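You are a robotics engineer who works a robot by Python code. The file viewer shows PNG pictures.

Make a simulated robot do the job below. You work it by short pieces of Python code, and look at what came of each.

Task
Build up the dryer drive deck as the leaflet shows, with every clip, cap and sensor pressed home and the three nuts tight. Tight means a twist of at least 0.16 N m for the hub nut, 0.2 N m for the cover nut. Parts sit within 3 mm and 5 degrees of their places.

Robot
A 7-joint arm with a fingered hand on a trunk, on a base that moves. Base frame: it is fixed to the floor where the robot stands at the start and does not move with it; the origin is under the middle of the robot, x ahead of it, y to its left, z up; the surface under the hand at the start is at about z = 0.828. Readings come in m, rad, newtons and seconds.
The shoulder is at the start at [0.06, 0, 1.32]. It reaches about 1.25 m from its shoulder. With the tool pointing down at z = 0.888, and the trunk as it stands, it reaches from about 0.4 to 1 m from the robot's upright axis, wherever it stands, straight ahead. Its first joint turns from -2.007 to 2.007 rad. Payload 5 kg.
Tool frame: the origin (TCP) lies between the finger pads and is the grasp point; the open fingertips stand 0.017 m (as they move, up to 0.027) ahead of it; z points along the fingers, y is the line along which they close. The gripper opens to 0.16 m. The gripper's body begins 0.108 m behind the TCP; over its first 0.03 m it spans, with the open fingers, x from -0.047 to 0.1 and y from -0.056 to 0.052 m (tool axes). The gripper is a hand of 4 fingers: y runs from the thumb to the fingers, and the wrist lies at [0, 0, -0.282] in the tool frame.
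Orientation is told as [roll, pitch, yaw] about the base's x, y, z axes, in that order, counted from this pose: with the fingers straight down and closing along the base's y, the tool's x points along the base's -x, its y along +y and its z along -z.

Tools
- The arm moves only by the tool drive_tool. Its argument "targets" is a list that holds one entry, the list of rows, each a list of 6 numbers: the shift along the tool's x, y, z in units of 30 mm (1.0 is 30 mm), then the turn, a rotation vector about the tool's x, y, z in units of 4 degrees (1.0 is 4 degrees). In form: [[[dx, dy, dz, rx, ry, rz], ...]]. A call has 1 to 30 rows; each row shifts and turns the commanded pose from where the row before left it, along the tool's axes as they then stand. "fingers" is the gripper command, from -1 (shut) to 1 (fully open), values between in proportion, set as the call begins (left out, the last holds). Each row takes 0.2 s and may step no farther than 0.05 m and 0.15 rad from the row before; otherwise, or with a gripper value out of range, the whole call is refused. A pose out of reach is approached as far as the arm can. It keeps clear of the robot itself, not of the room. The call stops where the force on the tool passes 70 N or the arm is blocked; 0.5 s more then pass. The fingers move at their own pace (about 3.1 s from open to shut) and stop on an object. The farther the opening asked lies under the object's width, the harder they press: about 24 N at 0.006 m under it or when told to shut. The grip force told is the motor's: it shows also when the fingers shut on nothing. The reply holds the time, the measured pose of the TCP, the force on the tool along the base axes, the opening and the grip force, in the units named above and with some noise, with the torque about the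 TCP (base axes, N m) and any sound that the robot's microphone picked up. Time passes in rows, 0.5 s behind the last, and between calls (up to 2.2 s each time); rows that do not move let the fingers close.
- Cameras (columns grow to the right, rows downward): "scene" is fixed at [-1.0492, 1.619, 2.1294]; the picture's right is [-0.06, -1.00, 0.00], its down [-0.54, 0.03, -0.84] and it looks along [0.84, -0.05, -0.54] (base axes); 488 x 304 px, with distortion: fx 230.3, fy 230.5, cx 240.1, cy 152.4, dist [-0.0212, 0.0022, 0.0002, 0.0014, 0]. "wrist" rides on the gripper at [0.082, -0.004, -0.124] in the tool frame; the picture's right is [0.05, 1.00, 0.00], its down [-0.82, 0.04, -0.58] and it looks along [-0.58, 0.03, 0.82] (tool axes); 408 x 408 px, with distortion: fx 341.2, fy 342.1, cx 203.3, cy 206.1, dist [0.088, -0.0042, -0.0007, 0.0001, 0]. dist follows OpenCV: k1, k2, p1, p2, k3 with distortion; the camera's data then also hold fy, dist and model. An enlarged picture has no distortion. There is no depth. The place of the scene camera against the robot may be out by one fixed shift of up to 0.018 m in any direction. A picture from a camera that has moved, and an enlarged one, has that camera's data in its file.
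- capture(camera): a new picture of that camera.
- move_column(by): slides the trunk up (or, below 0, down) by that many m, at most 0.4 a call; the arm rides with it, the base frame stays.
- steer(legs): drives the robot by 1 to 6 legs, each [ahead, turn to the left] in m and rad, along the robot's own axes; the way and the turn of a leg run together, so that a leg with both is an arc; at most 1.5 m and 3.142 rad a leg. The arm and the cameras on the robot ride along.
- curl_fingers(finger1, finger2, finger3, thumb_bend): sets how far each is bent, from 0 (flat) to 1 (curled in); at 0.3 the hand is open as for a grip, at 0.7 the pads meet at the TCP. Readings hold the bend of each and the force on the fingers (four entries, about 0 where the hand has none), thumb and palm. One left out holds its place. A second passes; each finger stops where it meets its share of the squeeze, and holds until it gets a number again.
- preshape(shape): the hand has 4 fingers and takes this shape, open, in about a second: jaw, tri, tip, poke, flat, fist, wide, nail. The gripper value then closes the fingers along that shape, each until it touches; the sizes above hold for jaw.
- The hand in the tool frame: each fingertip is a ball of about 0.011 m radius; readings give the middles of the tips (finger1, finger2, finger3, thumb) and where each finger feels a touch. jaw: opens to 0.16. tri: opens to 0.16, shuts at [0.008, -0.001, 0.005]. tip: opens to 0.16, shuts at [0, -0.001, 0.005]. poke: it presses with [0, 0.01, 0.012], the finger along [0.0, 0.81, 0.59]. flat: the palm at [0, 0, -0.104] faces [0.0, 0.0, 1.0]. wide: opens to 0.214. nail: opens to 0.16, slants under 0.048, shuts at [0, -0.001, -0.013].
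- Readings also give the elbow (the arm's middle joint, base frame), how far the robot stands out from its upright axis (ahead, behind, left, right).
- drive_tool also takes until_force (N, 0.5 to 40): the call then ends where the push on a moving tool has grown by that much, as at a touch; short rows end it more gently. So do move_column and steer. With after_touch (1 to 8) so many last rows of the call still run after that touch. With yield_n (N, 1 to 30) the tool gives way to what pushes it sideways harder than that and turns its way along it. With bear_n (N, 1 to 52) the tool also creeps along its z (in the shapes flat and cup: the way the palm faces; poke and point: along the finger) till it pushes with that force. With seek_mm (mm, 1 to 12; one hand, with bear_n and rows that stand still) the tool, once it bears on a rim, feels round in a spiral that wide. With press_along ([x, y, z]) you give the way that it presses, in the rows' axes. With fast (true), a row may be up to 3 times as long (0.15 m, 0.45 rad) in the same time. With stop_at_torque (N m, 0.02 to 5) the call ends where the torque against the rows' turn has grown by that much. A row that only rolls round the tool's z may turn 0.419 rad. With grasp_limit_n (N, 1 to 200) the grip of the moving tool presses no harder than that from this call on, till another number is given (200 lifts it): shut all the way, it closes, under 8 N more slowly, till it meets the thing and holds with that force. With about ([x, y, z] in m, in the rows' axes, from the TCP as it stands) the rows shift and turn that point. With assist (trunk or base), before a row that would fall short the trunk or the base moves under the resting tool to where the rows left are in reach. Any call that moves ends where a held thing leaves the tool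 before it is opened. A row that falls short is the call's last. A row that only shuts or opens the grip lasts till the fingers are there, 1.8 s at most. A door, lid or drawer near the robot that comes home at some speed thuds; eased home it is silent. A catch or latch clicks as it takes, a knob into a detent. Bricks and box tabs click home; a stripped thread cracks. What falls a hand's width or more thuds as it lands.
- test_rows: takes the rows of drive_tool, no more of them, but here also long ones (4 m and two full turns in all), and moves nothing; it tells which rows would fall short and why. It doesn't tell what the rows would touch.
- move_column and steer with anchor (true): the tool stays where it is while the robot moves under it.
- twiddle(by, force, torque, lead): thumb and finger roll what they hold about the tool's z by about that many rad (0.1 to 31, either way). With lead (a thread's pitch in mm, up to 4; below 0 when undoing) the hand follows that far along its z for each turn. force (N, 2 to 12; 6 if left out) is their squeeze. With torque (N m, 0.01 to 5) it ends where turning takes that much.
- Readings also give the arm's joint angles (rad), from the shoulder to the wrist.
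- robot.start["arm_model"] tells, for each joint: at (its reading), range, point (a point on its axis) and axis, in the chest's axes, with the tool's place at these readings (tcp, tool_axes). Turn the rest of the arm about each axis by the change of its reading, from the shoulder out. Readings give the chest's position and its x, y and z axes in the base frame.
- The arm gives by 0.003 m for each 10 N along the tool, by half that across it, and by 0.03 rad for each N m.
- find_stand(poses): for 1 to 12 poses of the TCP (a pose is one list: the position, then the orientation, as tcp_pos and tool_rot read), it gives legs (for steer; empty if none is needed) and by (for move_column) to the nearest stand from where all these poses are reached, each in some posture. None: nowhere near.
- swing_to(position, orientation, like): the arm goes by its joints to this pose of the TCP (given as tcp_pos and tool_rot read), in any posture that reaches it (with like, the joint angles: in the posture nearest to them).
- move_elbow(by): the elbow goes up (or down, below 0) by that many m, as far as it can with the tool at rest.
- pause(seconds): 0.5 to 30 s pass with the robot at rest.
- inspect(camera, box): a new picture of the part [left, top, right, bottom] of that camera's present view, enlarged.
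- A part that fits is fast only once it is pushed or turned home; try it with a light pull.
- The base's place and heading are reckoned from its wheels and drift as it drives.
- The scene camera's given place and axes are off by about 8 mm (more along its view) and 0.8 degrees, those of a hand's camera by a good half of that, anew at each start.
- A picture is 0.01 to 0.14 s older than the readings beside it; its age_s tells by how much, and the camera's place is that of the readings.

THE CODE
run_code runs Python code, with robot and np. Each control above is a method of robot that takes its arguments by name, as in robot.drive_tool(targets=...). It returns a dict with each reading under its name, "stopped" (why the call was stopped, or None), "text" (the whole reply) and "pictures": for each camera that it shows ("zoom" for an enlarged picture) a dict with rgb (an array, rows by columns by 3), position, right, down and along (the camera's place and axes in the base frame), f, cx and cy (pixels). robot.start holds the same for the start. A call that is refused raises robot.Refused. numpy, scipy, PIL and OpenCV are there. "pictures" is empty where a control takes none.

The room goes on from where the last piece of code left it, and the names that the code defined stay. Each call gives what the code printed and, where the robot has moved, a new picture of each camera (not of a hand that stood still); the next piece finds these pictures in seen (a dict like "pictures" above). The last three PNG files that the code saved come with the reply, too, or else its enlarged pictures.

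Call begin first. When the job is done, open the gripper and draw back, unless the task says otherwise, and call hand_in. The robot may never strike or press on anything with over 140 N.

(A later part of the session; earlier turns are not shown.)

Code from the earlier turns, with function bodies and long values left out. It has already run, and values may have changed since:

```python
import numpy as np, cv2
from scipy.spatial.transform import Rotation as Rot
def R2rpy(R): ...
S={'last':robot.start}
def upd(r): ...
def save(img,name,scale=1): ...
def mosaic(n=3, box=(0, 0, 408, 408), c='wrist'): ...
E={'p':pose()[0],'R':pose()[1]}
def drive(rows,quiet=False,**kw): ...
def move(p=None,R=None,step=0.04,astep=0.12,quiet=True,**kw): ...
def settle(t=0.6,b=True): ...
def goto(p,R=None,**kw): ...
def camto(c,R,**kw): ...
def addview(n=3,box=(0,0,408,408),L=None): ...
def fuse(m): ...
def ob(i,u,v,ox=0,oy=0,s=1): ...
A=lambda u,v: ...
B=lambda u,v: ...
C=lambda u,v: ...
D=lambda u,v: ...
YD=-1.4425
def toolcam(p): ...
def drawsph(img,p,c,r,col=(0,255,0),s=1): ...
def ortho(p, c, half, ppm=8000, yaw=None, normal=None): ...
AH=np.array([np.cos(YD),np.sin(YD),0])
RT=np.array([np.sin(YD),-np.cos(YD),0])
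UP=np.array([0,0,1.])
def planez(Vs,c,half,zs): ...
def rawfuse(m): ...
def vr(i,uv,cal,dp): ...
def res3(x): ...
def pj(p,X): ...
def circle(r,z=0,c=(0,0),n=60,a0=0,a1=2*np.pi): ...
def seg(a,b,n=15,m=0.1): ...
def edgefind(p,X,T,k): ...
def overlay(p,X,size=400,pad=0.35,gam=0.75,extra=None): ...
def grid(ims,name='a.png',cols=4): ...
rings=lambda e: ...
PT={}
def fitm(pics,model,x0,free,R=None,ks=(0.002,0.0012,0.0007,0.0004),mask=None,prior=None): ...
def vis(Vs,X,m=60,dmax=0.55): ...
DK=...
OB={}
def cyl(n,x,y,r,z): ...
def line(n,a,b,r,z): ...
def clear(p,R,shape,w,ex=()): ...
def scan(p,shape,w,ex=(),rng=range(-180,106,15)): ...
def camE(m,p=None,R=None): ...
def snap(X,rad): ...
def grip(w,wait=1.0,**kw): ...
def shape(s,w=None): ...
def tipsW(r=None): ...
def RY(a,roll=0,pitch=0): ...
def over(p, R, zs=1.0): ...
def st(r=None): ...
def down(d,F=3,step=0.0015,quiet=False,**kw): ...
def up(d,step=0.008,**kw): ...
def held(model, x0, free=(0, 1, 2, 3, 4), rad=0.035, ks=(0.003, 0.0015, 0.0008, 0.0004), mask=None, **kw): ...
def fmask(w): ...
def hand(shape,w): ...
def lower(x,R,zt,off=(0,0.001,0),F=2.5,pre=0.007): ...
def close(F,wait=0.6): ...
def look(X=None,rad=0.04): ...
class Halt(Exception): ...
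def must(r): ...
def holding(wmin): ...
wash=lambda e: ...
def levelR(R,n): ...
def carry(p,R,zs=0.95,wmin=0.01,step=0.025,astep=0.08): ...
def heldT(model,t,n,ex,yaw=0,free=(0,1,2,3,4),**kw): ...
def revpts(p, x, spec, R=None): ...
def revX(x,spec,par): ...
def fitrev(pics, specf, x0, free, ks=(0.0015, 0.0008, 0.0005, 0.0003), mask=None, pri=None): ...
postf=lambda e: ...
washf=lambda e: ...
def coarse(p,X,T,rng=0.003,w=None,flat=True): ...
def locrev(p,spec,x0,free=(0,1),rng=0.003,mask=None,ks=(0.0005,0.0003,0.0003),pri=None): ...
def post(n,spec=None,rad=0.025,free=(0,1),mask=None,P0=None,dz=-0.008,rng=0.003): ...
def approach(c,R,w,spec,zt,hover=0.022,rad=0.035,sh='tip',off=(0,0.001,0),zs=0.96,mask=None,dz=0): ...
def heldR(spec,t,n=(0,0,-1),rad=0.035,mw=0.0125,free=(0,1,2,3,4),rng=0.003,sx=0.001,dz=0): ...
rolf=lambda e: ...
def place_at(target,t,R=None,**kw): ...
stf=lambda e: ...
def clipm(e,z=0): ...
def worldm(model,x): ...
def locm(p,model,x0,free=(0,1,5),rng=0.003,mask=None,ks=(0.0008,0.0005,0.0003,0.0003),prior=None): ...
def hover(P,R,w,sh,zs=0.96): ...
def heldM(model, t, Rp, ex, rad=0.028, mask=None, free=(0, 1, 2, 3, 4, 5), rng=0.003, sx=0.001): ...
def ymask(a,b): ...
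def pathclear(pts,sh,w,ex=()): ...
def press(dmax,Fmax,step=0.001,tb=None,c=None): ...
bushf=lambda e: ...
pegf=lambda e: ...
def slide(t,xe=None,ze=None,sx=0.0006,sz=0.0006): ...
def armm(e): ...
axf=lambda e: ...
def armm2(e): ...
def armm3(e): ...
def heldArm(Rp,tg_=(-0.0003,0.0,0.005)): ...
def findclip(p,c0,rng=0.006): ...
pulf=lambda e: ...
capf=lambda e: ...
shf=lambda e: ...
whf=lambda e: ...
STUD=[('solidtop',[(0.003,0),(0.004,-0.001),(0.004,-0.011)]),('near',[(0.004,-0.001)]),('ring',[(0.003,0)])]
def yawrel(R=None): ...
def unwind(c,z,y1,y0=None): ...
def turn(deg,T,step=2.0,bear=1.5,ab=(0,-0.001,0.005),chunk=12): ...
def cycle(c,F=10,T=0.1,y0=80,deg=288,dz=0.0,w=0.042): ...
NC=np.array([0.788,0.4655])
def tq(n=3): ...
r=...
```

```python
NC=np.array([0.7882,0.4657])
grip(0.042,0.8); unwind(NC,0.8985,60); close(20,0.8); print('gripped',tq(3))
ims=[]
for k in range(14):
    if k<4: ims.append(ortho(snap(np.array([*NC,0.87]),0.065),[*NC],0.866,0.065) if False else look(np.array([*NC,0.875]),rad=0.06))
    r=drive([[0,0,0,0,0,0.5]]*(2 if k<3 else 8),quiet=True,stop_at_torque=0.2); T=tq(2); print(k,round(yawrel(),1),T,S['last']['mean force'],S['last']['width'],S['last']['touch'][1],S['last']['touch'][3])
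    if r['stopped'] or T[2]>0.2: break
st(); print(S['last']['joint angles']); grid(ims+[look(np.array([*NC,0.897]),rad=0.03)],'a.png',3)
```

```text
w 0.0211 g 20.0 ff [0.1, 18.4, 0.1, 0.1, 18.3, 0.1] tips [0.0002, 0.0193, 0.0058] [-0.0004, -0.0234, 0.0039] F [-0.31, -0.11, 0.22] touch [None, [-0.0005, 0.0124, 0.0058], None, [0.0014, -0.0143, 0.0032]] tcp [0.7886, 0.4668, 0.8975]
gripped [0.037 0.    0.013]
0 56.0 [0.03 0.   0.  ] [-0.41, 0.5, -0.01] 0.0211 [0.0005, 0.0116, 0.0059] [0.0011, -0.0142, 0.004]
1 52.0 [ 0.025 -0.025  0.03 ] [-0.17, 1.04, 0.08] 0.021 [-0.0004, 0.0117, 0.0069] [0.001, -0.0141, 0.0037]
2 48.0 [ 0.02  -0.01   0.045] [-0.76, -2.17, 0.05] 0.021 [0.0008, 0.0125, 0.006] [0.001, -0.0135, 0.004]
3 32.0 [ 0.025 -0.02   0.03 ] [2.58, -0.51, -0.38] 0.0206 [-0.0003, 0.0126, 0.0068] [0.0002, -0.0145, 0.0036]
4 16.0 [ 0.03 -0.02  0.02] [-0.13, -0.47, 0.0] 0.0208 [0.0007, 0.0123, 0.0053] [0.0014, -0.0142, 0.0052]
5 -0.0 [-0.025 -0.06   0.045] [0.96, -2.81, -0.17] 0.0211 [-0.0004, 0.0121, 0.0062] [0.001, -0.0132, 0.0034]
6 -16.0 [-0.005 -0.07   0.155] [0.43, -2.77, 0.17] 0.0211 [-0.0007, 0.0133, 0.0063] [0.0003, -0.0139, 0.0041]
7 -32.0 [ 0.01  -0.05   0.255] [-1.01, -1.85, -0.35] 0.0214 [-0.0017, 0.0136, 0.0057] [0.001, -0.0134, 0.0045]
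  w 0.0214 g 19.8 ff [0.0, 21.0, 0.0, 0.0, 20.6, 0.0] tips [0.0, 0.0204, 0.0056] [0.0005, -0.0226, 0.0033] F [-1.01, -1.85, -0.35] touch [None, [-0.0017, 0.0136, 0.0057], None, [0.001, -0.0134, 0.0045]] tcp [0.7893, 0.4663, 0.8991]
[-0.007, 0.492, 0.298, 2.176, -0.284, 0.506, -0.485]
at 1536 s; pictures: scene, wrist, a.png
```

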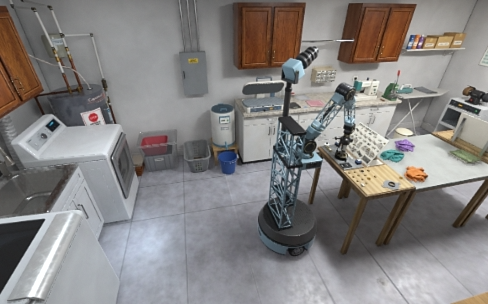

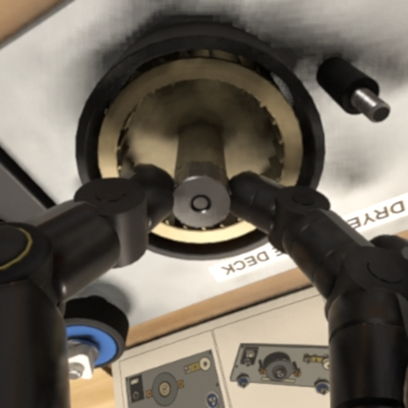

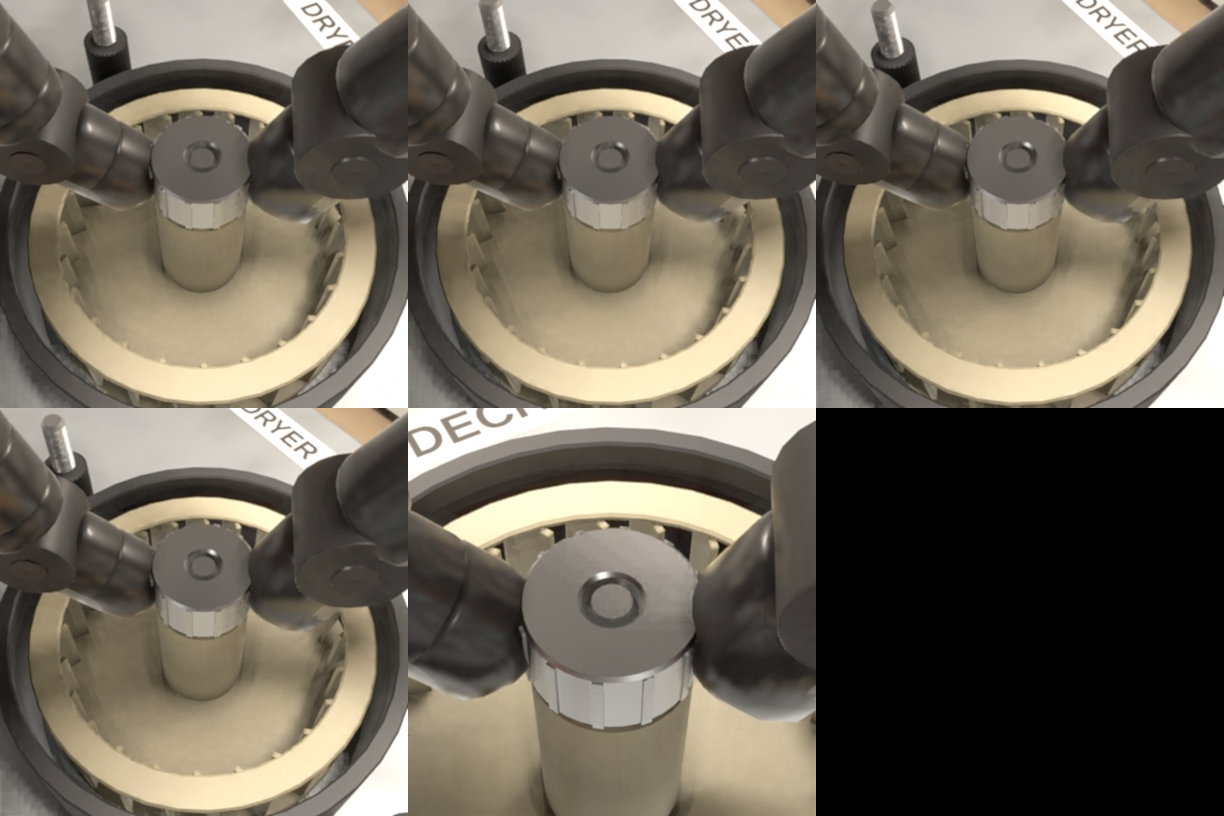

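```python
print('held torque',tq(8))
grip(0.045,1.0); print('free',tq(4)); st()
must(up(0.06,step=0.015)); settle()
grid([look(np.array([*NC,0.885]),rad=0.07)],'a.png')
print(PT.keys(), DK.keys()); print(OB['cover'])
```

```text
held torque [-0.014 -0.028  0.26 ]
free [-0.    -0.005 -0.   ]
  w 0.0449 g 0.0 ff [0.1, 0.0, 0.0, 0.0, 0.0, 0.1] tips [-0.0002, 0.0331, 0.0059] [0.0004, -0.0354, 0.0036] F [0.27, -0.24, -0.2] touch None tcp [0.7883, 0.4652, 0.8973]
dict_keys(['red1', 'red2', 'st1', 'st2', 'bush', 'nut1', 'hub', 'rol1', 'rol2', 'pul', 'wheel', 'wheelrim', 'cover', 'coverplate', 'cap', 'nut2', 'clip2', 'clipT', 'clipA', 'clip3', 'peg0', 'peg1', 'peg2', 'arm', 'axle']) dict_keys(['postR', 'postL', 'shaft', 'studR', 'studL', 'pivot', 'pin', 'pad', 'stat', 'fuse', 'axle'])
[(0.3428, 0.2229, 0.029, 0.848), (0.3428, 0.2229, 0.061, 0.832), (np.float64(0.332), np.float64(0.3), 0.014, 0.832), (np.float64(0.3329130434782609), np.float64(0.29326086956521735), 0.014, 0.832), (np.float64(0.3338260869565218), np.float64(0.28652173913043477), 0.014, 0.832), (np.float64(0.3347391304347826), np.float64(0.2797826086956522), 0.014, 0.832), (np.float64(0.3356521739130435), np.float64(0.27304347826086955), 0.014, 0.832), (np.float64(0.33656521739130435), np.float64(0.2663043478260869), 0.014, 0.832), (np.float64(0.3374782608695652), np.float64(0.25956521739130434), 0.014, 0.832), (np.float64(0.3383913043478261), np.float64(0.25282608695652176), 0.014, 0.832), (np.float64(0.339304347826087), np.float64(0.24608695652173912), 0.014, 0.832), (np.float64(0.3402173913043478), np.float64(0.2393478260869565), 0.014, 0.832), (np.float64(0.3411304347826087), np.float64(0.2326086956521739), 0.014, 0.832), (np.float64(0.34204347826086956), np.float64(0.2258695652173913), 0.014, 0.832), (np.float64(0.34295652173913044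), np.float64(0.21913043478260869), 0.014, 0.832), (np.float64(0.3438695652173913), np.float64(0.21239130434782608), 0.014, 0.832), (np.float64(0.3447826086956522), np.float64(0.20565217391304347), 0.014, 0.832), (np.float64(0.345695652173913), np.float64(0.19891304347826086), 0.014, 0.832), (np.float64(0.3466086956521739), np.float64(0.19217391304347825), 0.014, 0.832), (np.float64(0.34752173913043477), np.float64(0.18543478260869567), 0.014, 0.832), (np.float64(0.34843478260869565), np.float64(0.17869565217391303), 0.014, 0.832), (np.float64(0.3493478260869565), np.float64(0.17195652173913042), 0.014, 0.832), (np.float64(0.3502608695652174), np.float64(0.16521739130434782), 0.014, 0.832), (np.float64(0.3511739130434782), np.float64(0.1584782608695652), 0.014, 0.832), (np.float64(0.3520869565217391), np.float64(0.1517391304347826), 0.014, 0.832), (np.float64(0.353), np.float64(0.145), 0.014, 0.832)]
at 1547 s; pictures: scene, wrist, a.png
```

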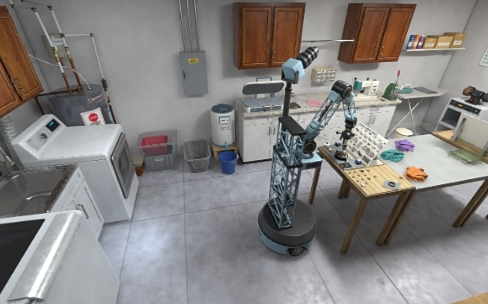

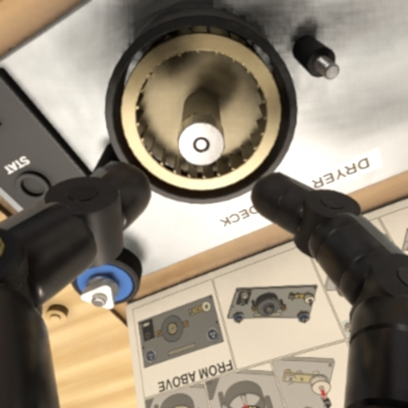

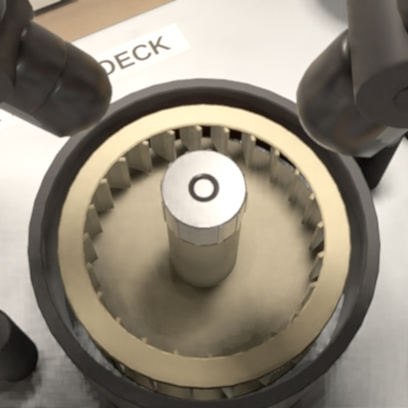

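```python
SH=np.array([0.7877,0.466,0.898])
OB['Dhubnut']=[(0.7877,0.466,0.014,0.899)]
ims=[];SM={}
grip(0.075,0.5)
for ya,nm in((90,'studL'),(-90,'studR')):
    must(over([SH[0],SH[1],0.93],RY(ya),0.96)); settle()
    c_,p,X=post(nm,STUD,0.022,dz=-0.008); SM[nm]=c_; ims.append(overlay(p,X)); 
    p=snap(SH,0.025); x,X,q=locrev(p,[('ring',[(0.0128,0)]),('ring',[(0.0048,0)])],SH); print('nut',x[:3],q,S['last']['joint angles']); ims.append(overlay(p,X)); SM['nut%d'%ya]=x[:3]
grid(ims); print(SM)
```

```text
studL off [ 0.56 -1.18  0.  ] (0.83, 104)
nut [0.78898281 0.46525842 0.898     ] (0.81, 62) [0.417, 0.562, 0.822, 2.166, -0.665, 0.688, -2.26]
   studR off [-0.69 -0.29  0.  ] (0.94, 118)
nut [0.78660654 0.46571999 0.898     ] (0.87, 61) [-0.176, 0.422, 0.101, 2.164, -0.077, 0.562, 0.347]
{'studL': array([0.86546408, 0.47481577, 0.893     ]), 'nut90': array([0.78898281, 0.46525842, 0.898     ]), 'studR': array([0.70981042, 0.45560927, 0.893     ]), 'nut-90': array([0.78660654, 0.46571999, 0.898     ])}
at 1564 s; pictures: scene, wrist, a.png
```

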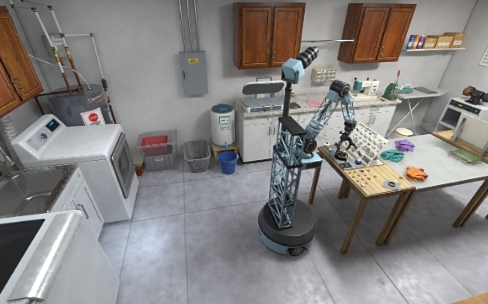

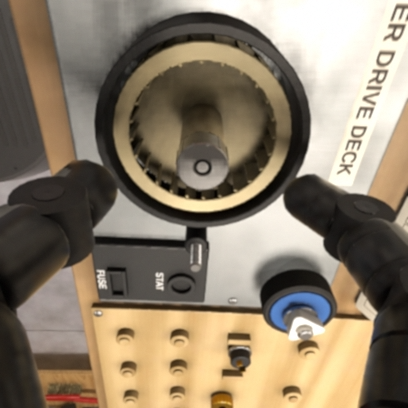

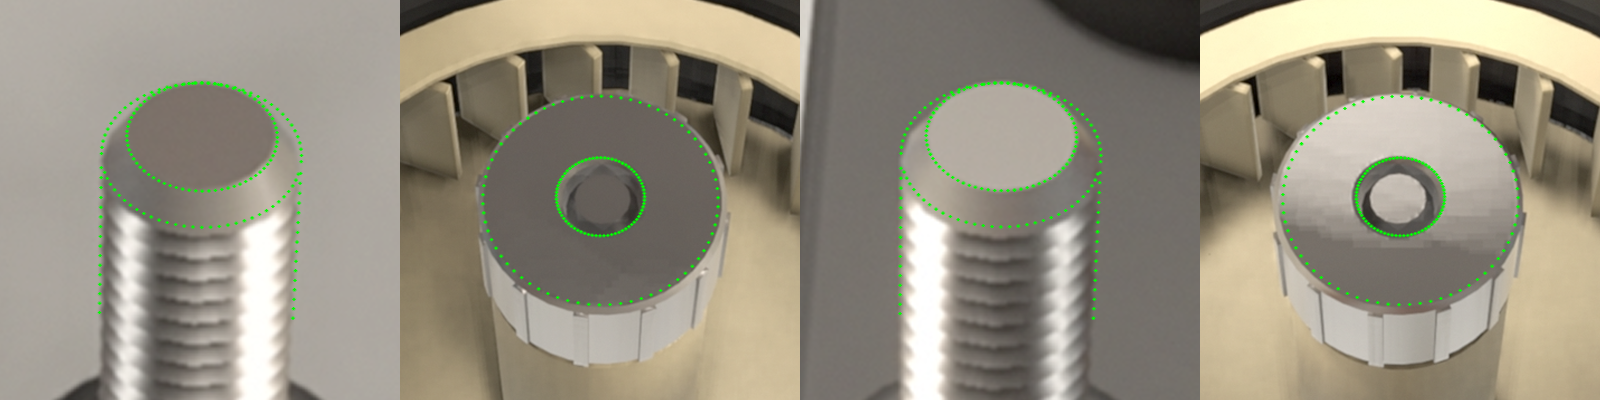

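```python
CV=np.array([0.3428,0.2229,0.8315])
must(move([*E['p'][:2],0.97],step=0.03)); shape('jaw'); grip(0.09,0.5)
must(over([CV[0]-0.025*AH[0],CV[1]-0.025*AH[1],0.93],RY(0),0.97)); settle()
p=camE(mosaic(3)); 
o=ortho(p,CV,0.105,5000); save(o,'a.png'); pc1=p; print(S['last']['joint angles'])
```

```text
[0.73, 0.766, 0.38, 1.562, -0.339, 0.883, -1.787]
at 1574 s; pictures: scene, wrist, a.png
```

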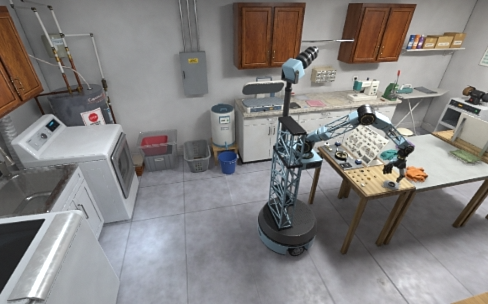

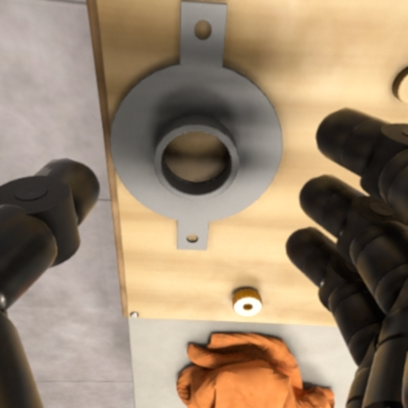

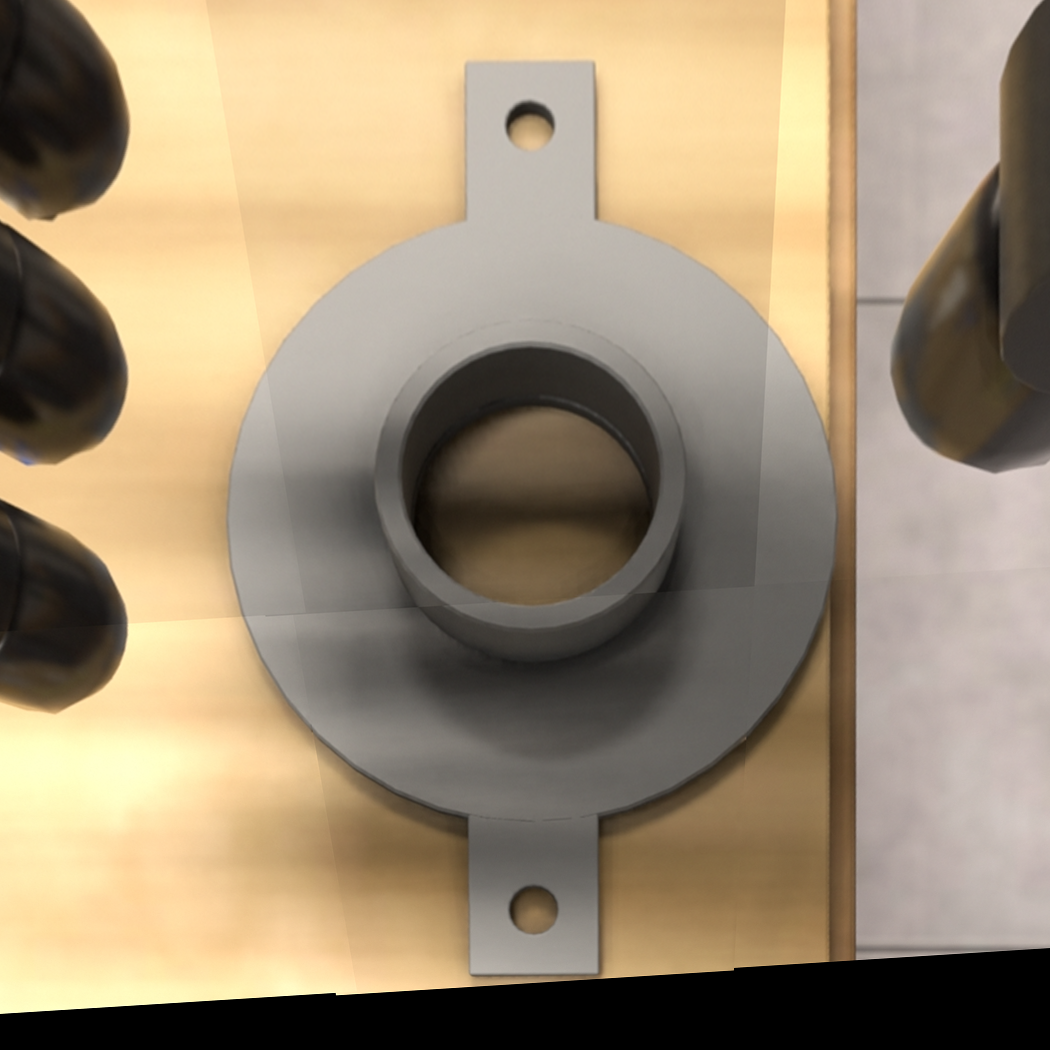

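```python
def COV(e):
    L,rh,hc=e[:3]
    cs=[circle(0.0288,hc,n=80),circle(0.0238,hc,n=80),circle(0.0608,0,n=50,a0=0.3,a1=np.pi-0.3),circle(0.0608,0,n=50,a0=np.pi+0.3,a1=2*np.pi-0.3)]
    for s in(1,-1):
        cs+=[circle(rh,0,(s*L,0),n=50),seg((s*0.061,0.013,0),(s*(L+0.013),0.013,0),25),seg((s*0.061,-0.013,0),(s*(L+0.013),-0.013,0),25),seg((s*(L+0.013),-0.013,0),(s*(L+0.013),0.013,0),25)]
    return cs
x,X,q=locm(pc1,COV,[*CV,0,0,YD,0.078,0.005,0.016],free=(0,1,2,5,6,7,8),prior={2:0.001})
print(x,np.degrees(x[5]-YD),q); xc=x.copy(); save(overlay(pc1,X,900,0.05),'a.png')
Rg=RY(np.degrees(x[5]-YD),1.0)
P=np.array([x[0],x[1],0.875])+Rg@np.array([0,0.001,0]); grip(0.078,0.5); must(goto(P,Rg,step=0.02)); st(); print(S['last']['fingertips'])
grid([look(np.array([x[0],x[1],0.85]),0.07)],'b.png')
```

```text
[ 0.34175669  0.22137418  0.83175882  0.          0.         -1.43776362
  0.07820122  0.00479206  0.01589714] 0.27137440098902577 (0.64, 341)
  w 0.0776 g 0.1 ff [0.0, 0.0, 0.0, 0.0, 0.0, 0.1] tips [0.0006, 0.0495, 0.0058] [0.0004, -0.0515, 0.0033] F [-0.22, 0.08, 0.06] touch None tcp [0.3429, 0.2213, 0.8743]
[[0.0302, 0.0489, 0.006], [0.0006, 0.0495, 0.0058], [-0.0297, 0.0499, 0.006], [0.0004, -0.0515, 0.0033]]
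at 1579 s; pictures: scene, wrist, a.png, b.png
```

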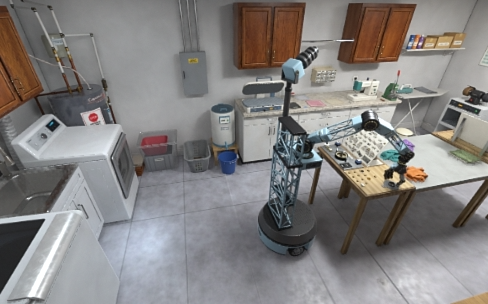

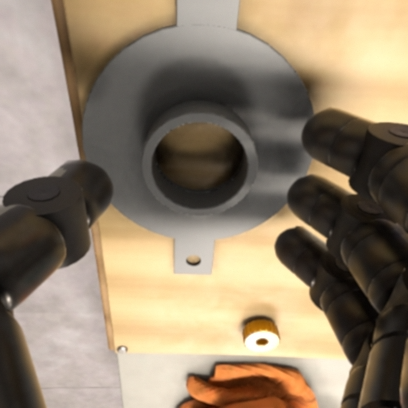

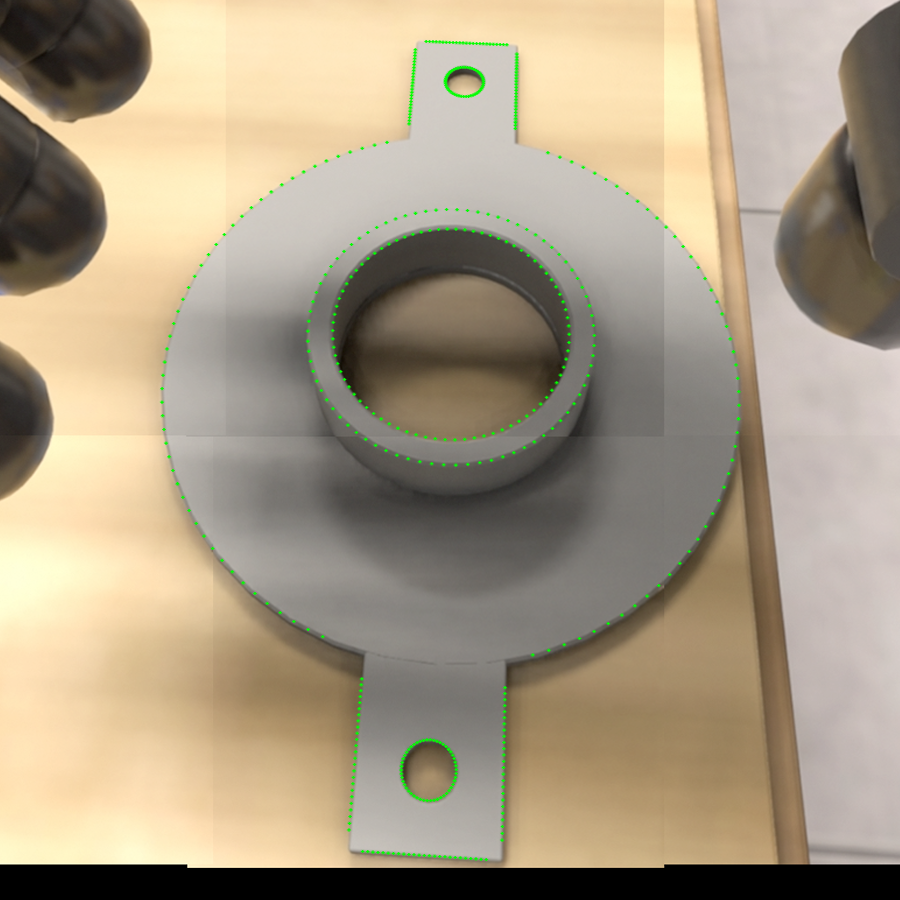

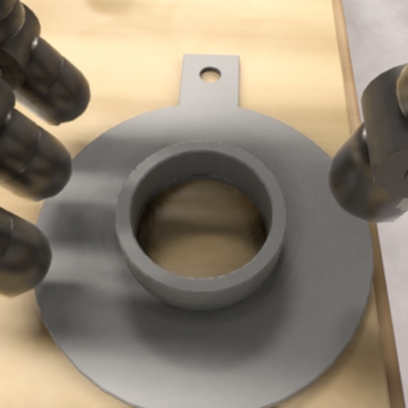

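```python
COVE=[0.078,0.0048,0.016]
p=snap(np.array([*xc[:2],0.84]),0.1); x,X,q=locm(p,COV,[*xc[:6],*COVE],free=(0,1,5)); print(((x-xc)[:2]*1000).round(2),np.degrees(x[5]-YD),q)
grip(0.068,1.0)
P=np.array([x[0],x[1],0.875])+Rg@np.array([0,0.001,0]); move(P,Rg)
r=down(0.019,3.5,step=0.003,quiet=True); r=down(0.012,2.5,step=0.001); st()
up(0.001); settle(0.5,False); st()
close(8,1.0); print(S['last']['fingertips'])
grid([look(np.array([x[0],x[1],0.84]),0.075)],'b.png')
```

```text
[0.5  0.71] 0.45102754059442624 (0.51, 290)
t 1585.1 pos [0.3446, 0.221, 0.8511] rot [0.011, -0.004, -1.439] F [-0.9, 0.2, 0.1] T [0.01, 0.05, 0.03] w 0.0683 g 0.1 STOP stopped in row 8: the force on the tool changed by as much as was asked; the commanded pose now lies on the row's line, as far along as the tool got
   > touch: [-, -, -, [0.0017, -0.0532, 0.0182]]
   > stopped in row 8: the force on the tool changed by as much as was asked; the commanded pose now lies on the row's line, as far along as the tool got
  w 0.0683 g 0.1 ff [0.1, 0.0, 0.0, 0.0, 1.0, 0.0] tips [0.0006, 0.0449, 0.0066] [0.0, -0.047, 0.0038] F [-0.9, 0.2, 0.1] touch [None, None, None, [0.0017, -0.0532, 0.0182]] tcp [0.3446, 0.221, 0.8511]
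  w 0.068 g 0.1 ff [0.0, 0.0, 0.0, 0.1, 0.0, 0.1] tips [0.0006, 0.0449, 0.0066] [0.0, -0.047, 0.0038] F [0.36, -0.04, -0.26] touch None tcp [0.3437, 0.223, 0.8523]
  w 0.0432 g 7.7 ff [2.2, 2.4, 2.8, 0.0, 7.4, 0.0] tips [-0.0004, 0.0373, 0.0062] [-0.0007, -0.0399, 0.004] F [-0.4, 0.04, -0.27] touch [[0.0241, 0.015, 0.0064], [0.0007, 0.0276, 0.0063], [-0.0247, 0.0134, 0.0064], [0.0007, -0.0291, 0.0048]] tcp [0.3437, 0.2229, 0.8522]
[[0.0297, 0.021, 0.0071], [-0.0004, 0.0373, 0.0062], [-0.0304, 0.0192, 0.0075], [-0.0007, -0.0399, 0.004]]
at 1589 s; pictures: scene, wrist, b.png
```

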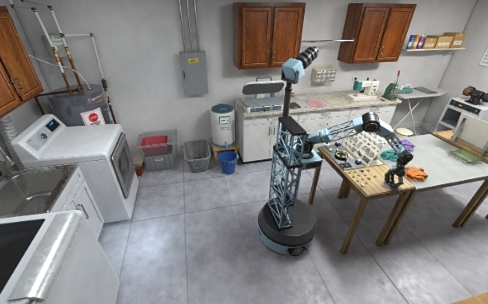

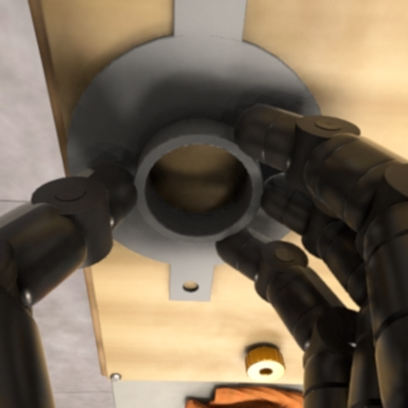

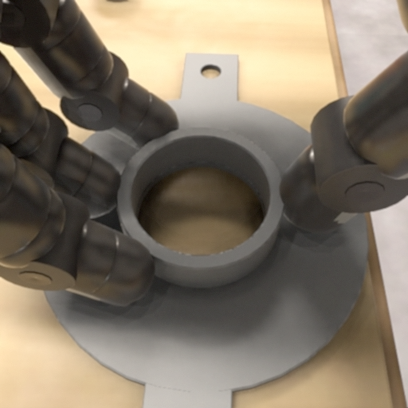

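```python
up(0.008,step=0.002); settle(1.0,False); st()
def covmask(p,X):
    T=(X-E['p'])@E['R']; u=pj(p,X)
    g=p['rgb'].astype(float).mean(2); import scipy.ndimage as ndi
    dark=ndi.maximum_filter(ndi.uniform_filter(g,3),9)  # points wholly inside dark fingers
    ok=(u[:,0]>3)&(u[:,0]<g.shape[1]-4)&(u[:,1]>3)&(u[:,1]<g.shape[0]-4)
    rad=np.hypot(T[:,0],T[:,1])
    return (ok&((T[:,0]>0.035)|(T[:,0]<-0.058)|((rad<0.031)&(T[:,2]<0.012)))).astype(float)
def heldcov(t,Rp,free=(0,1,2,3,4,5),show='a.png'):
    c=E['p']+E['R']@np.array(t);M=E['R']@Rp;a=M[:,2];ax=np.cross(UP,a);s_=np.linalg.norm(ax);rv=ax/max(s_,1e-9)*np.arctan2(s_,a[2])
    Mz=Rot.from_rotvec(rv).as_matrix().T@M;yw=np.arctan2(Mz[1,0],Mz[0,0])
    p=camE(mosaic(2,(54,0,354,300+20)))
    x,X,q=locm(p,COV,[*c,rv[0],rv[1],yw,*COVE],free,0.003,covmask,ks=(0.0015,0.001,0.0006,0.0004,0.0003),prior={2:0.004})
    M=Rot.from_rotvec([x[3],x[4],0]).as_matrix()@Rot.from_rotvec([0,0,x[5]]).as_matrix()
    t=E['R'].T@(x[:3]-E['p']);Rp=E['R'].T@M
    print('  held at',(t*1000).round(2),'normal',Rp[:,2].round(4),'x',Rp[:,0].round(4),q,'world tilt',np.degrees(x[3:5]).round(2))
    save(overlay(p,X[covmask(p,X)>0],900,0.05),show)
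    return t,Rp,x,p
t=E['R'].T@(np.array([x[0],x[1],0.8317+0.008])-E['p']); Rp=E['R'].T@Rot.from_rotvec([0,0,x[5]]).as_matrix(); print(t)
t,Rp,xh,p=heldcov(t,Rp)
```

```text
w 0.043 g 7.9 ff [2.2, 2.3, 2.7, 0.0, 7.4, 0.1] tips [-0.0004, 0.0373, 0.0062] [-0.0007, -0.0399, 0.004] F [0.35, 0.17, -0.54] touch [[0.0244, 0.0152, 0.0055], [0.0011, 0.0283, 0.0058], [-0.0243, 0.0133, 0.0068], [0.0017, -0.0294, 0.0041]] tcp [0.3432, 0.221, 0.8599]
[ 0.00138907 -0.00253665  0.02035883]
  held at [ 1.43 -1.5  19.13] normal [-0.0074  0.017  -0.9998] x [-0.9999 -0.0084  0.0073] (0.96, 212) world tilt [0.42 0.03]
at 1591 s; pictures: scene, wrist, a.png
```

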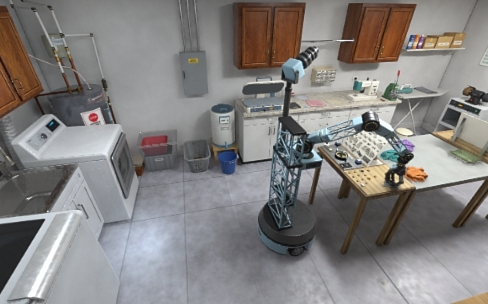

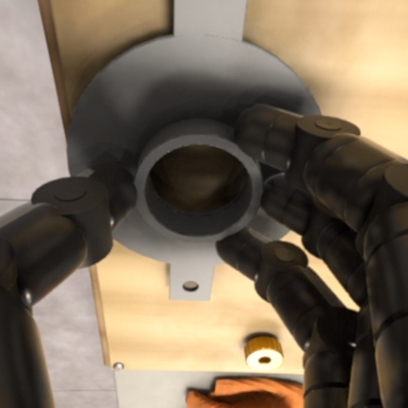

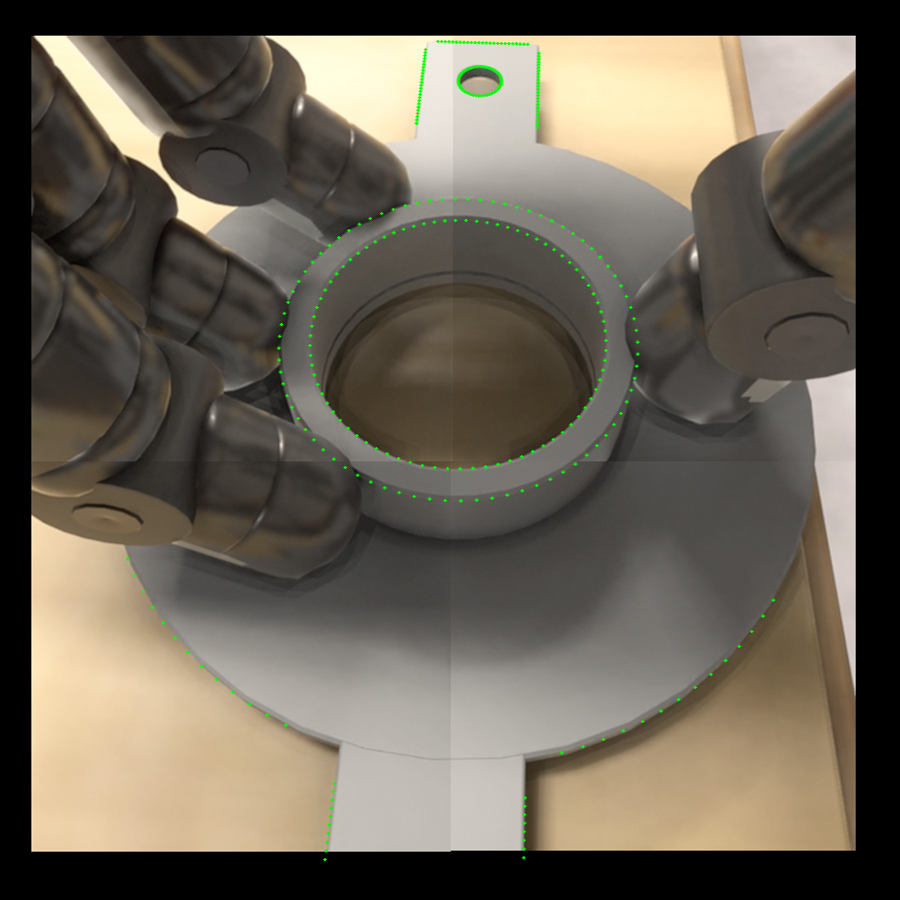

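```python
sR=(SM['studR']+DK['studR'])/2; sL=(SM['studL']+DK['studL'])/2
ang=np.arctan2(*(DK['studR']-DK['studL'])[[1,0]]); print(np.degrees(ang-YD), np.degrees(np.arctan2(*(SM['studR']-SM['studL'])[[1,0]])-YD))
Mt=Rot.from_rotvec([0,0,ang]).as_matrix(); Rc=Mt@Rp.T; print(np.degrees(R2rpy(Rc)),yawrel(Rc))
must(move([*E['p'][:2],0.955],step=0.012)); holding(0.035); st()
must(move([0.46,0.42,0.955],RY(-45,1),step=0.02,astep=0.06)); holding(0.035); st()
C=np.array([0.7877,0.4658,0.915])
P=C-Rc@t
must(move([P[0],P[1],0.955],Rc,step=0.02,astep=0.06)); holding(0.035); must(goto(P,Rc,step=0.01)); st()
t2,Rp2,xh,p=heldcov(t,Rp)
for k in('Dcover',): OB.pop('cover',None)
```

```text
-89.93370841444572 -90.31652416005547
[   0.97450249   -0.42414725 -172.10729582] -89.45813387083535
  w 0.043 g 7.9 ff [2.3, 2.3, 2.7, 0.1, 7.3, 0.0] tips [-0.0004, 0.0373, 0.0062] [-0.0007, -0.0399, 0.004] F [1.0, 0.5, -0.8] touch [[0.0238, 0.0154, 0.0054], [0.0014, 0.0279, 0.006], [-0.0241, 0.0138, 0.0068], [0.001, -0.0298, 0.0033]] tcp [0.3431, 0.2211, 0.9535]
  w 0.043 g 7.7 ff [2.2, 2.4, 3.1, 0.0, 7.4, 0.0] tips [-0.0004, 0.0373, 0.0062] [-0.0007, -0.0399, 0.004] F [0.8, 0.4, -0.9] touch [[0.0251, 0.0147, 0.0061], [0.0007, 0.0286, 0.0053], [-0.0235, 0.0135, 0.0065], [0.0007, -0.0302, 0.0041]] tcp [0.4587, 0.4203, 0.9546]
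  w 0.043 g 7.9 ff [2.2, 2.3, 3.0, 0.0, 7.2, 0.0] tips [-0.0004, 0.0373, 0.0062] [-0.0007, -0.0399, 0.004] F [-0.24, 0.29, -0.7] touch [[0.0243, 0.0153, 0.0059], [0.0011, 0.0277, 0.0056], [-0.0243, 0.0131, 0.0074], [0.0013, -0.0305, 0.0041]] tcp [0.7853, 0.4647, 0.934]
  held at [ 1.53 -1.51 18.94] normal [-0.0029  0.0196 -0.9998] x [-0.9999 -0.0108  0.0027] (0.93, 242) world tilt [0.11 0.28]
at 1603 s; pictures: scene, wrist, a.png
```

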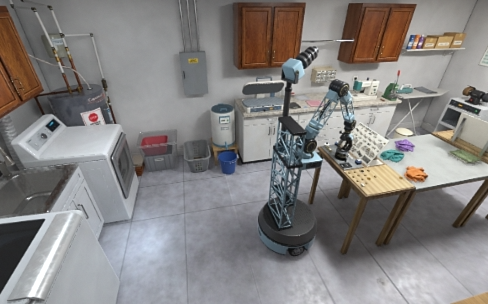

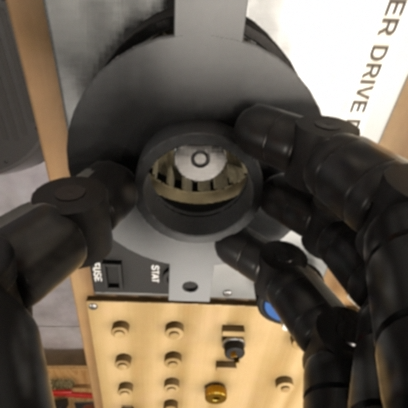

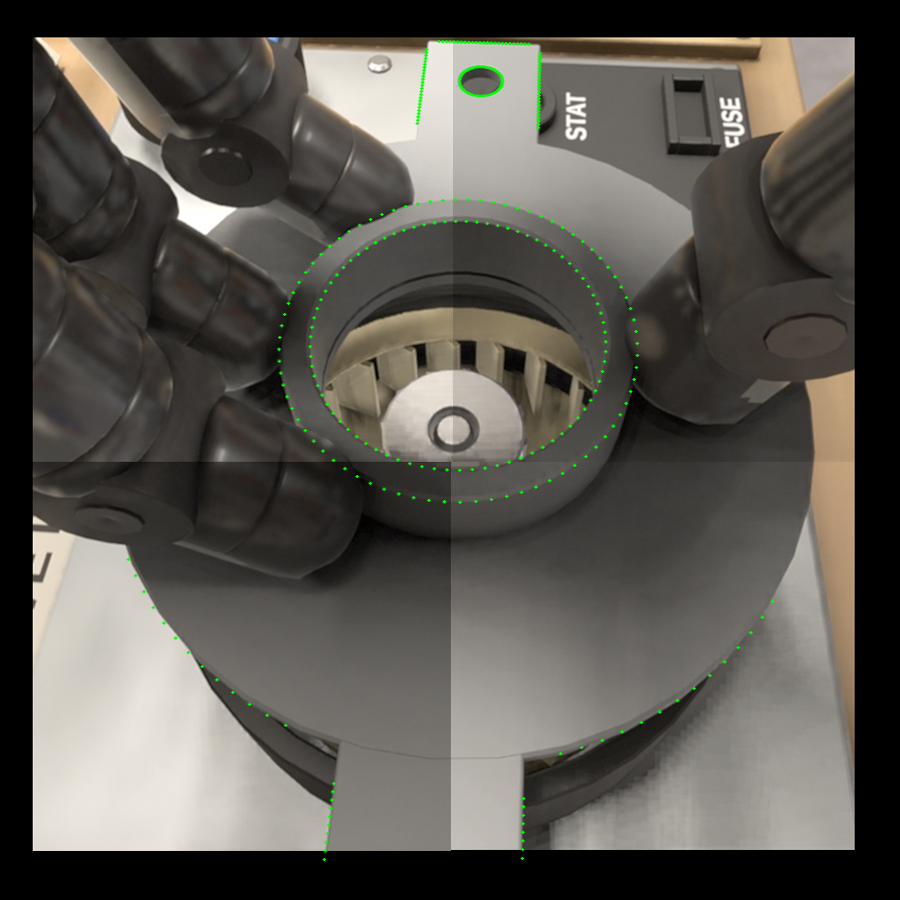

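```python
t=(t+t2)/2; Rp=Rot.from_matrix([Rp,Rp2]).mean().as_matrix()
SHT=np.array([0.7877,0.466,0.8995])
p=snap(SHT,0.02); x,X,q=locrev(p,[('ring',[(0.0048,0)]),('ring',[(0.003,0)])],SHT); print('shaft',x[:3],q); ims=[overlay(p,X,pad=1.0)]
Rc=Mt@Rp.T
C=np.array([x[0],x[1],0.8985]); place_at(C+[0,0,0.008],t,Rc,step=0.003); r=down(0.008,2.5,step=0.001,quiet=True); settle(0.5,False); st()
p=snap(SHT,0.02); x,X,q=locrev(p,[('ring',[(0.0048,0)]),('ring',[(0.003,0)])],SHT); print('shaft',x[:3],q,'cover',E['p']+E['R']@t); ims+=[overlay(p,X,pad=1.0)]
H=E['p']+E['R']@(t+Rp@[0.078,0,0]); print('hole',H,'stud',x[:3]+Mt@[0.078,0,0])
ims+=[cv2.resize(look(H,0.02),(400,400))]; grid(ims)
```

```text
shaft [0.78874936 0.46492131 0.8995    ] (0.92, 104)
  w 0.043 g 8.0 ff [2.5, 2.2, 3.1, 0.1, 7.2, 0.0] tips [-0.0004, 0.0373, 0.0062] [-0.0007, -0.0399, 0.004] F [-0.06, 0.02, -0.61] touch [[0.0243, 0.0147, 0.0058], [0.0008, 0.028, 0.0065], [-0.0242, 0.0127, 0.0067], [0.001, -0.0297, 0.0037]] tcp [0.7863, 0.4635, 0.9161]
shaft [0.7886275 0.4652529 0.8995   ] (0.89, 88) cover [0.78874936 0.46492131 0.8985    ]
hole [0.71140201 0.45485213 0.8985    ] stud [0.71128016 0.45518372 0.8995    ]
at 1607 s; pictures: scene, wrist, a.png
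```

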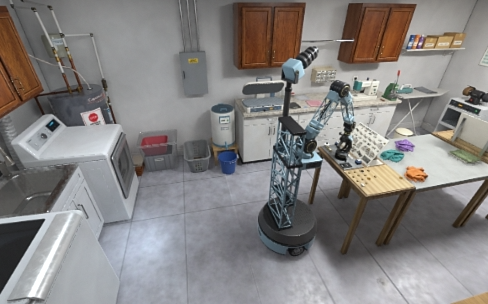

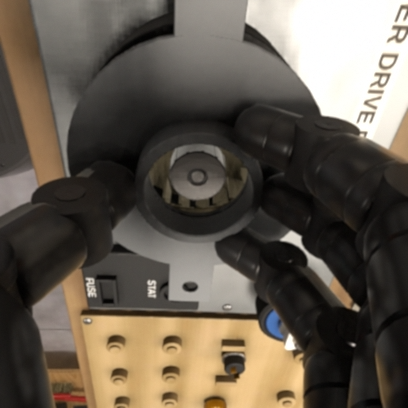

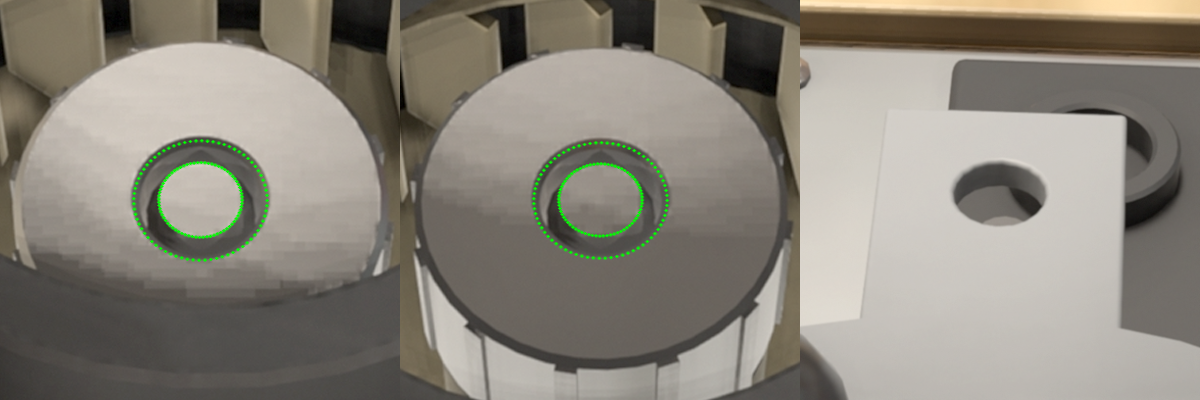

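```python
move(E['p']+[-0.0003,0.0002,0]); 
r=down(0.006,2.5,step=0.001); settle(0.5,False); st(); print(S['last']['ft_torque'])
H=E['p']+E['R']@(t+Rp@[0.078,0,0]); ims=[look(H,0.016)]
if not r['stopped']:
    r=down(0.022,2.5,step=0.001); settle(0.5,False); st(); print(S['last']['ft_torque'])
    H=E['p']+E['R']@(t+Rp@[0.078,0,0]); ims+=[look(H,0.022)]
print('plate top',H); grid(ims)
```

```text
t 1608.9 pos [0.7866, 0.465, 0.912] rot [0.015, -0.012, -3.0] F [-0.7, 0.4, -0.4] T [-0.03, -0.01, -0.02] w 0.043 g 7.8  
   > touch: [[0.0244, 0.0157, 0.0059], [0.0015, 0.0279, 0.0054], [-0.0242, 0.0137, 0.0068], [0.0017, -0.0304, 0.0039]]
  w 0.043 g 8.2 ff [2.5, 2.3, 3.2, 0.0, 7.1, 0.0] tips [-0.0004, 0.0373, 0.0062] [-0.0007, -0.0399, 0.004] F [0.09, 0.19, -0.67] touch [[0.0243, 0.0145, 0.0058], [0.0015, 0.0278, 0.0059], [-0.0243, 0.0137, 0.0069], [0.001, -0.0302, 0.0041]] tcp [0.7865, 0.4652, 0.9121]
[-0.01, -0.02, 0.01]
t 1613.5 pos [0.7873, 0.4652, 0.8955] rot [0.015, -0.011, -3.0] F [0.8, -0.8, 0.7] T [0.0, -0.01, -0.02] w 0.043 g 7.7 STOP stopped in row 18: the force on the tool changed by as much as was asked; the commanded pose now lies on the row's line, as far along as the tool got
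   > touch: [[0.0238, 0.0148, 0.0056], [0.0019, 0.0279, 0.006], [-0.0237, 0.0132, 0.0057], [0.0019, -0.0311, 0.0037]]
   > stopped in row 18: the force on the tool changed by as much as was asked; the commanded pose now lies on the row's line, as far along as the tool got
  w 0.043 g 8.3 ff [2.6, 2.4, 3.4, 0.1, 7.6, 0.1] tips [-0.0004, 0.0373, 0.0062] [-0.0007, -0.0399, 0.004] F [0.08, -0.73, 0.42] touch [[0.0237, 0.0151, 0.0062], [0.0013, 0.0282, 0.0066], [-0.024, 0.0128, 0.0061], [0.0025, -0.0304, 0.0031]] tcp [0.7873, 0.4652, 0.8955]
[0.0, 0.01, 0.01]
plate top [0.71115853 0.45646883 0.87643155]
at 1614 s; pictures: scene, wrist, a.png
```

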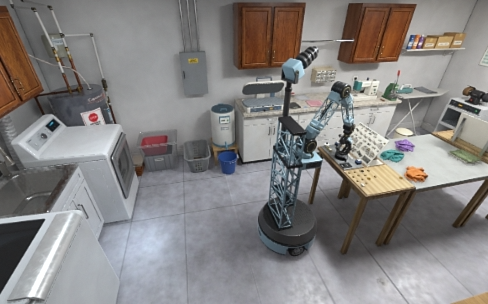

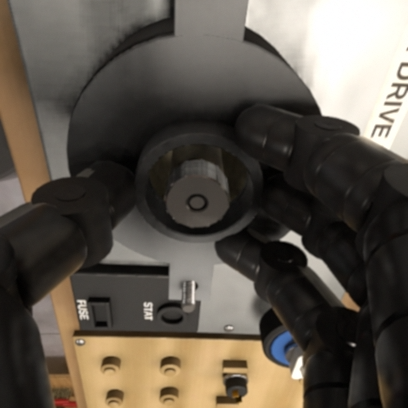

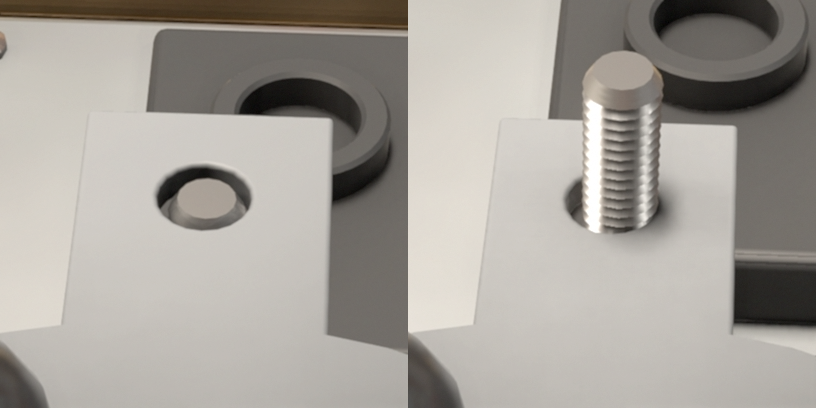

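```python
down(0.001,2.5,step=0.0005,quiet=True); settle(0.5,False); st()
grip(0.072,1.2); st(); must(up(0.05,step=0.01)); must(goto(np.array([0.81,0.469,0.965]),RY(-90)))
p=camE(mosaic(3)); x,X,q=locm(p,COV,[0.7877,0.466,0.8757,0,0,ang,*COVE],free=(0,1,2,3,4,5)); print(x,np.degrees(x[3:5]),np.degrees(x[5]-YD),q)
save(overlay(p,X,900,0.05),'a.png')
OB['Dcover']=[(0.7877,0.466,0.029,0.892),(0.7877,0.466,0.061,0.876)]+[(*(np.array([0.7877,0.466])+s*RT[:2]),0.014,0.876) for s in np.linspace(-0.08,0.08,25)]
```

```text
t 1615.2 pos [0.7874, 0.4651, 0.8955] rot [0.015, -0.011, -3.0] F [0.1, -0.7, 1.0] T [0.02, -0.03, 0.01] w 0.043 g 7.8 STOP stopped in row 2: the force on the tool changed by as much as was asked; the commanded pose now lies on the row's line, as far along as the tool got
   > touch: [[0.0247, 0.0148, 0.0063], [0.0011, 0.0279, 0.0063], [-0.0243, 0.0135, 0.0055], [0.0019, -0.0302, 0.0042]]
   > stopped in row 2: the force on the tool changed by as much as was asked; the commanded pose now lies on the row's line, as far along as the tool got
  w 0.043 g 8.0 ff [2.6, 2.4, 3.6, 0.0, 8.0, 0.0] tips [-0.0004, 0.0373, 0.0062] [-0.0007, -0.0399, 0.004] F [0.11, -0.36, 0.92] touch [[0.0237, 0.0151, 0.0057], [0.0004, 0.0281, 0.0063], [-0.024, 0.0131, 0.0053], [0.0027, -0.0303, 0.0046]] tcp [0.7874, 0.4651, 0.8955]
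  w 0.072 g 0.1 ff [0.1, 0.0, 0.0, 0.1, 0.0, 0.0] tips [0.0003, 0.0468, 0.0064] [-0.0002, -0.0481, 0.0042] F [-0.16, 0.18, 0.1] touch None tcp [0.7875, 0.4651, 0.8953]
[ 0.78806582  0.46578606  0.87672046  0.00479676  0.00419306 -3.01602118
  0.078       0.0048      0.016     ] [0.27483384 0.24024462] -90.15612282982532 (0.77, 350)
at 1621 s; pictures: scene, wrist, a.png
```

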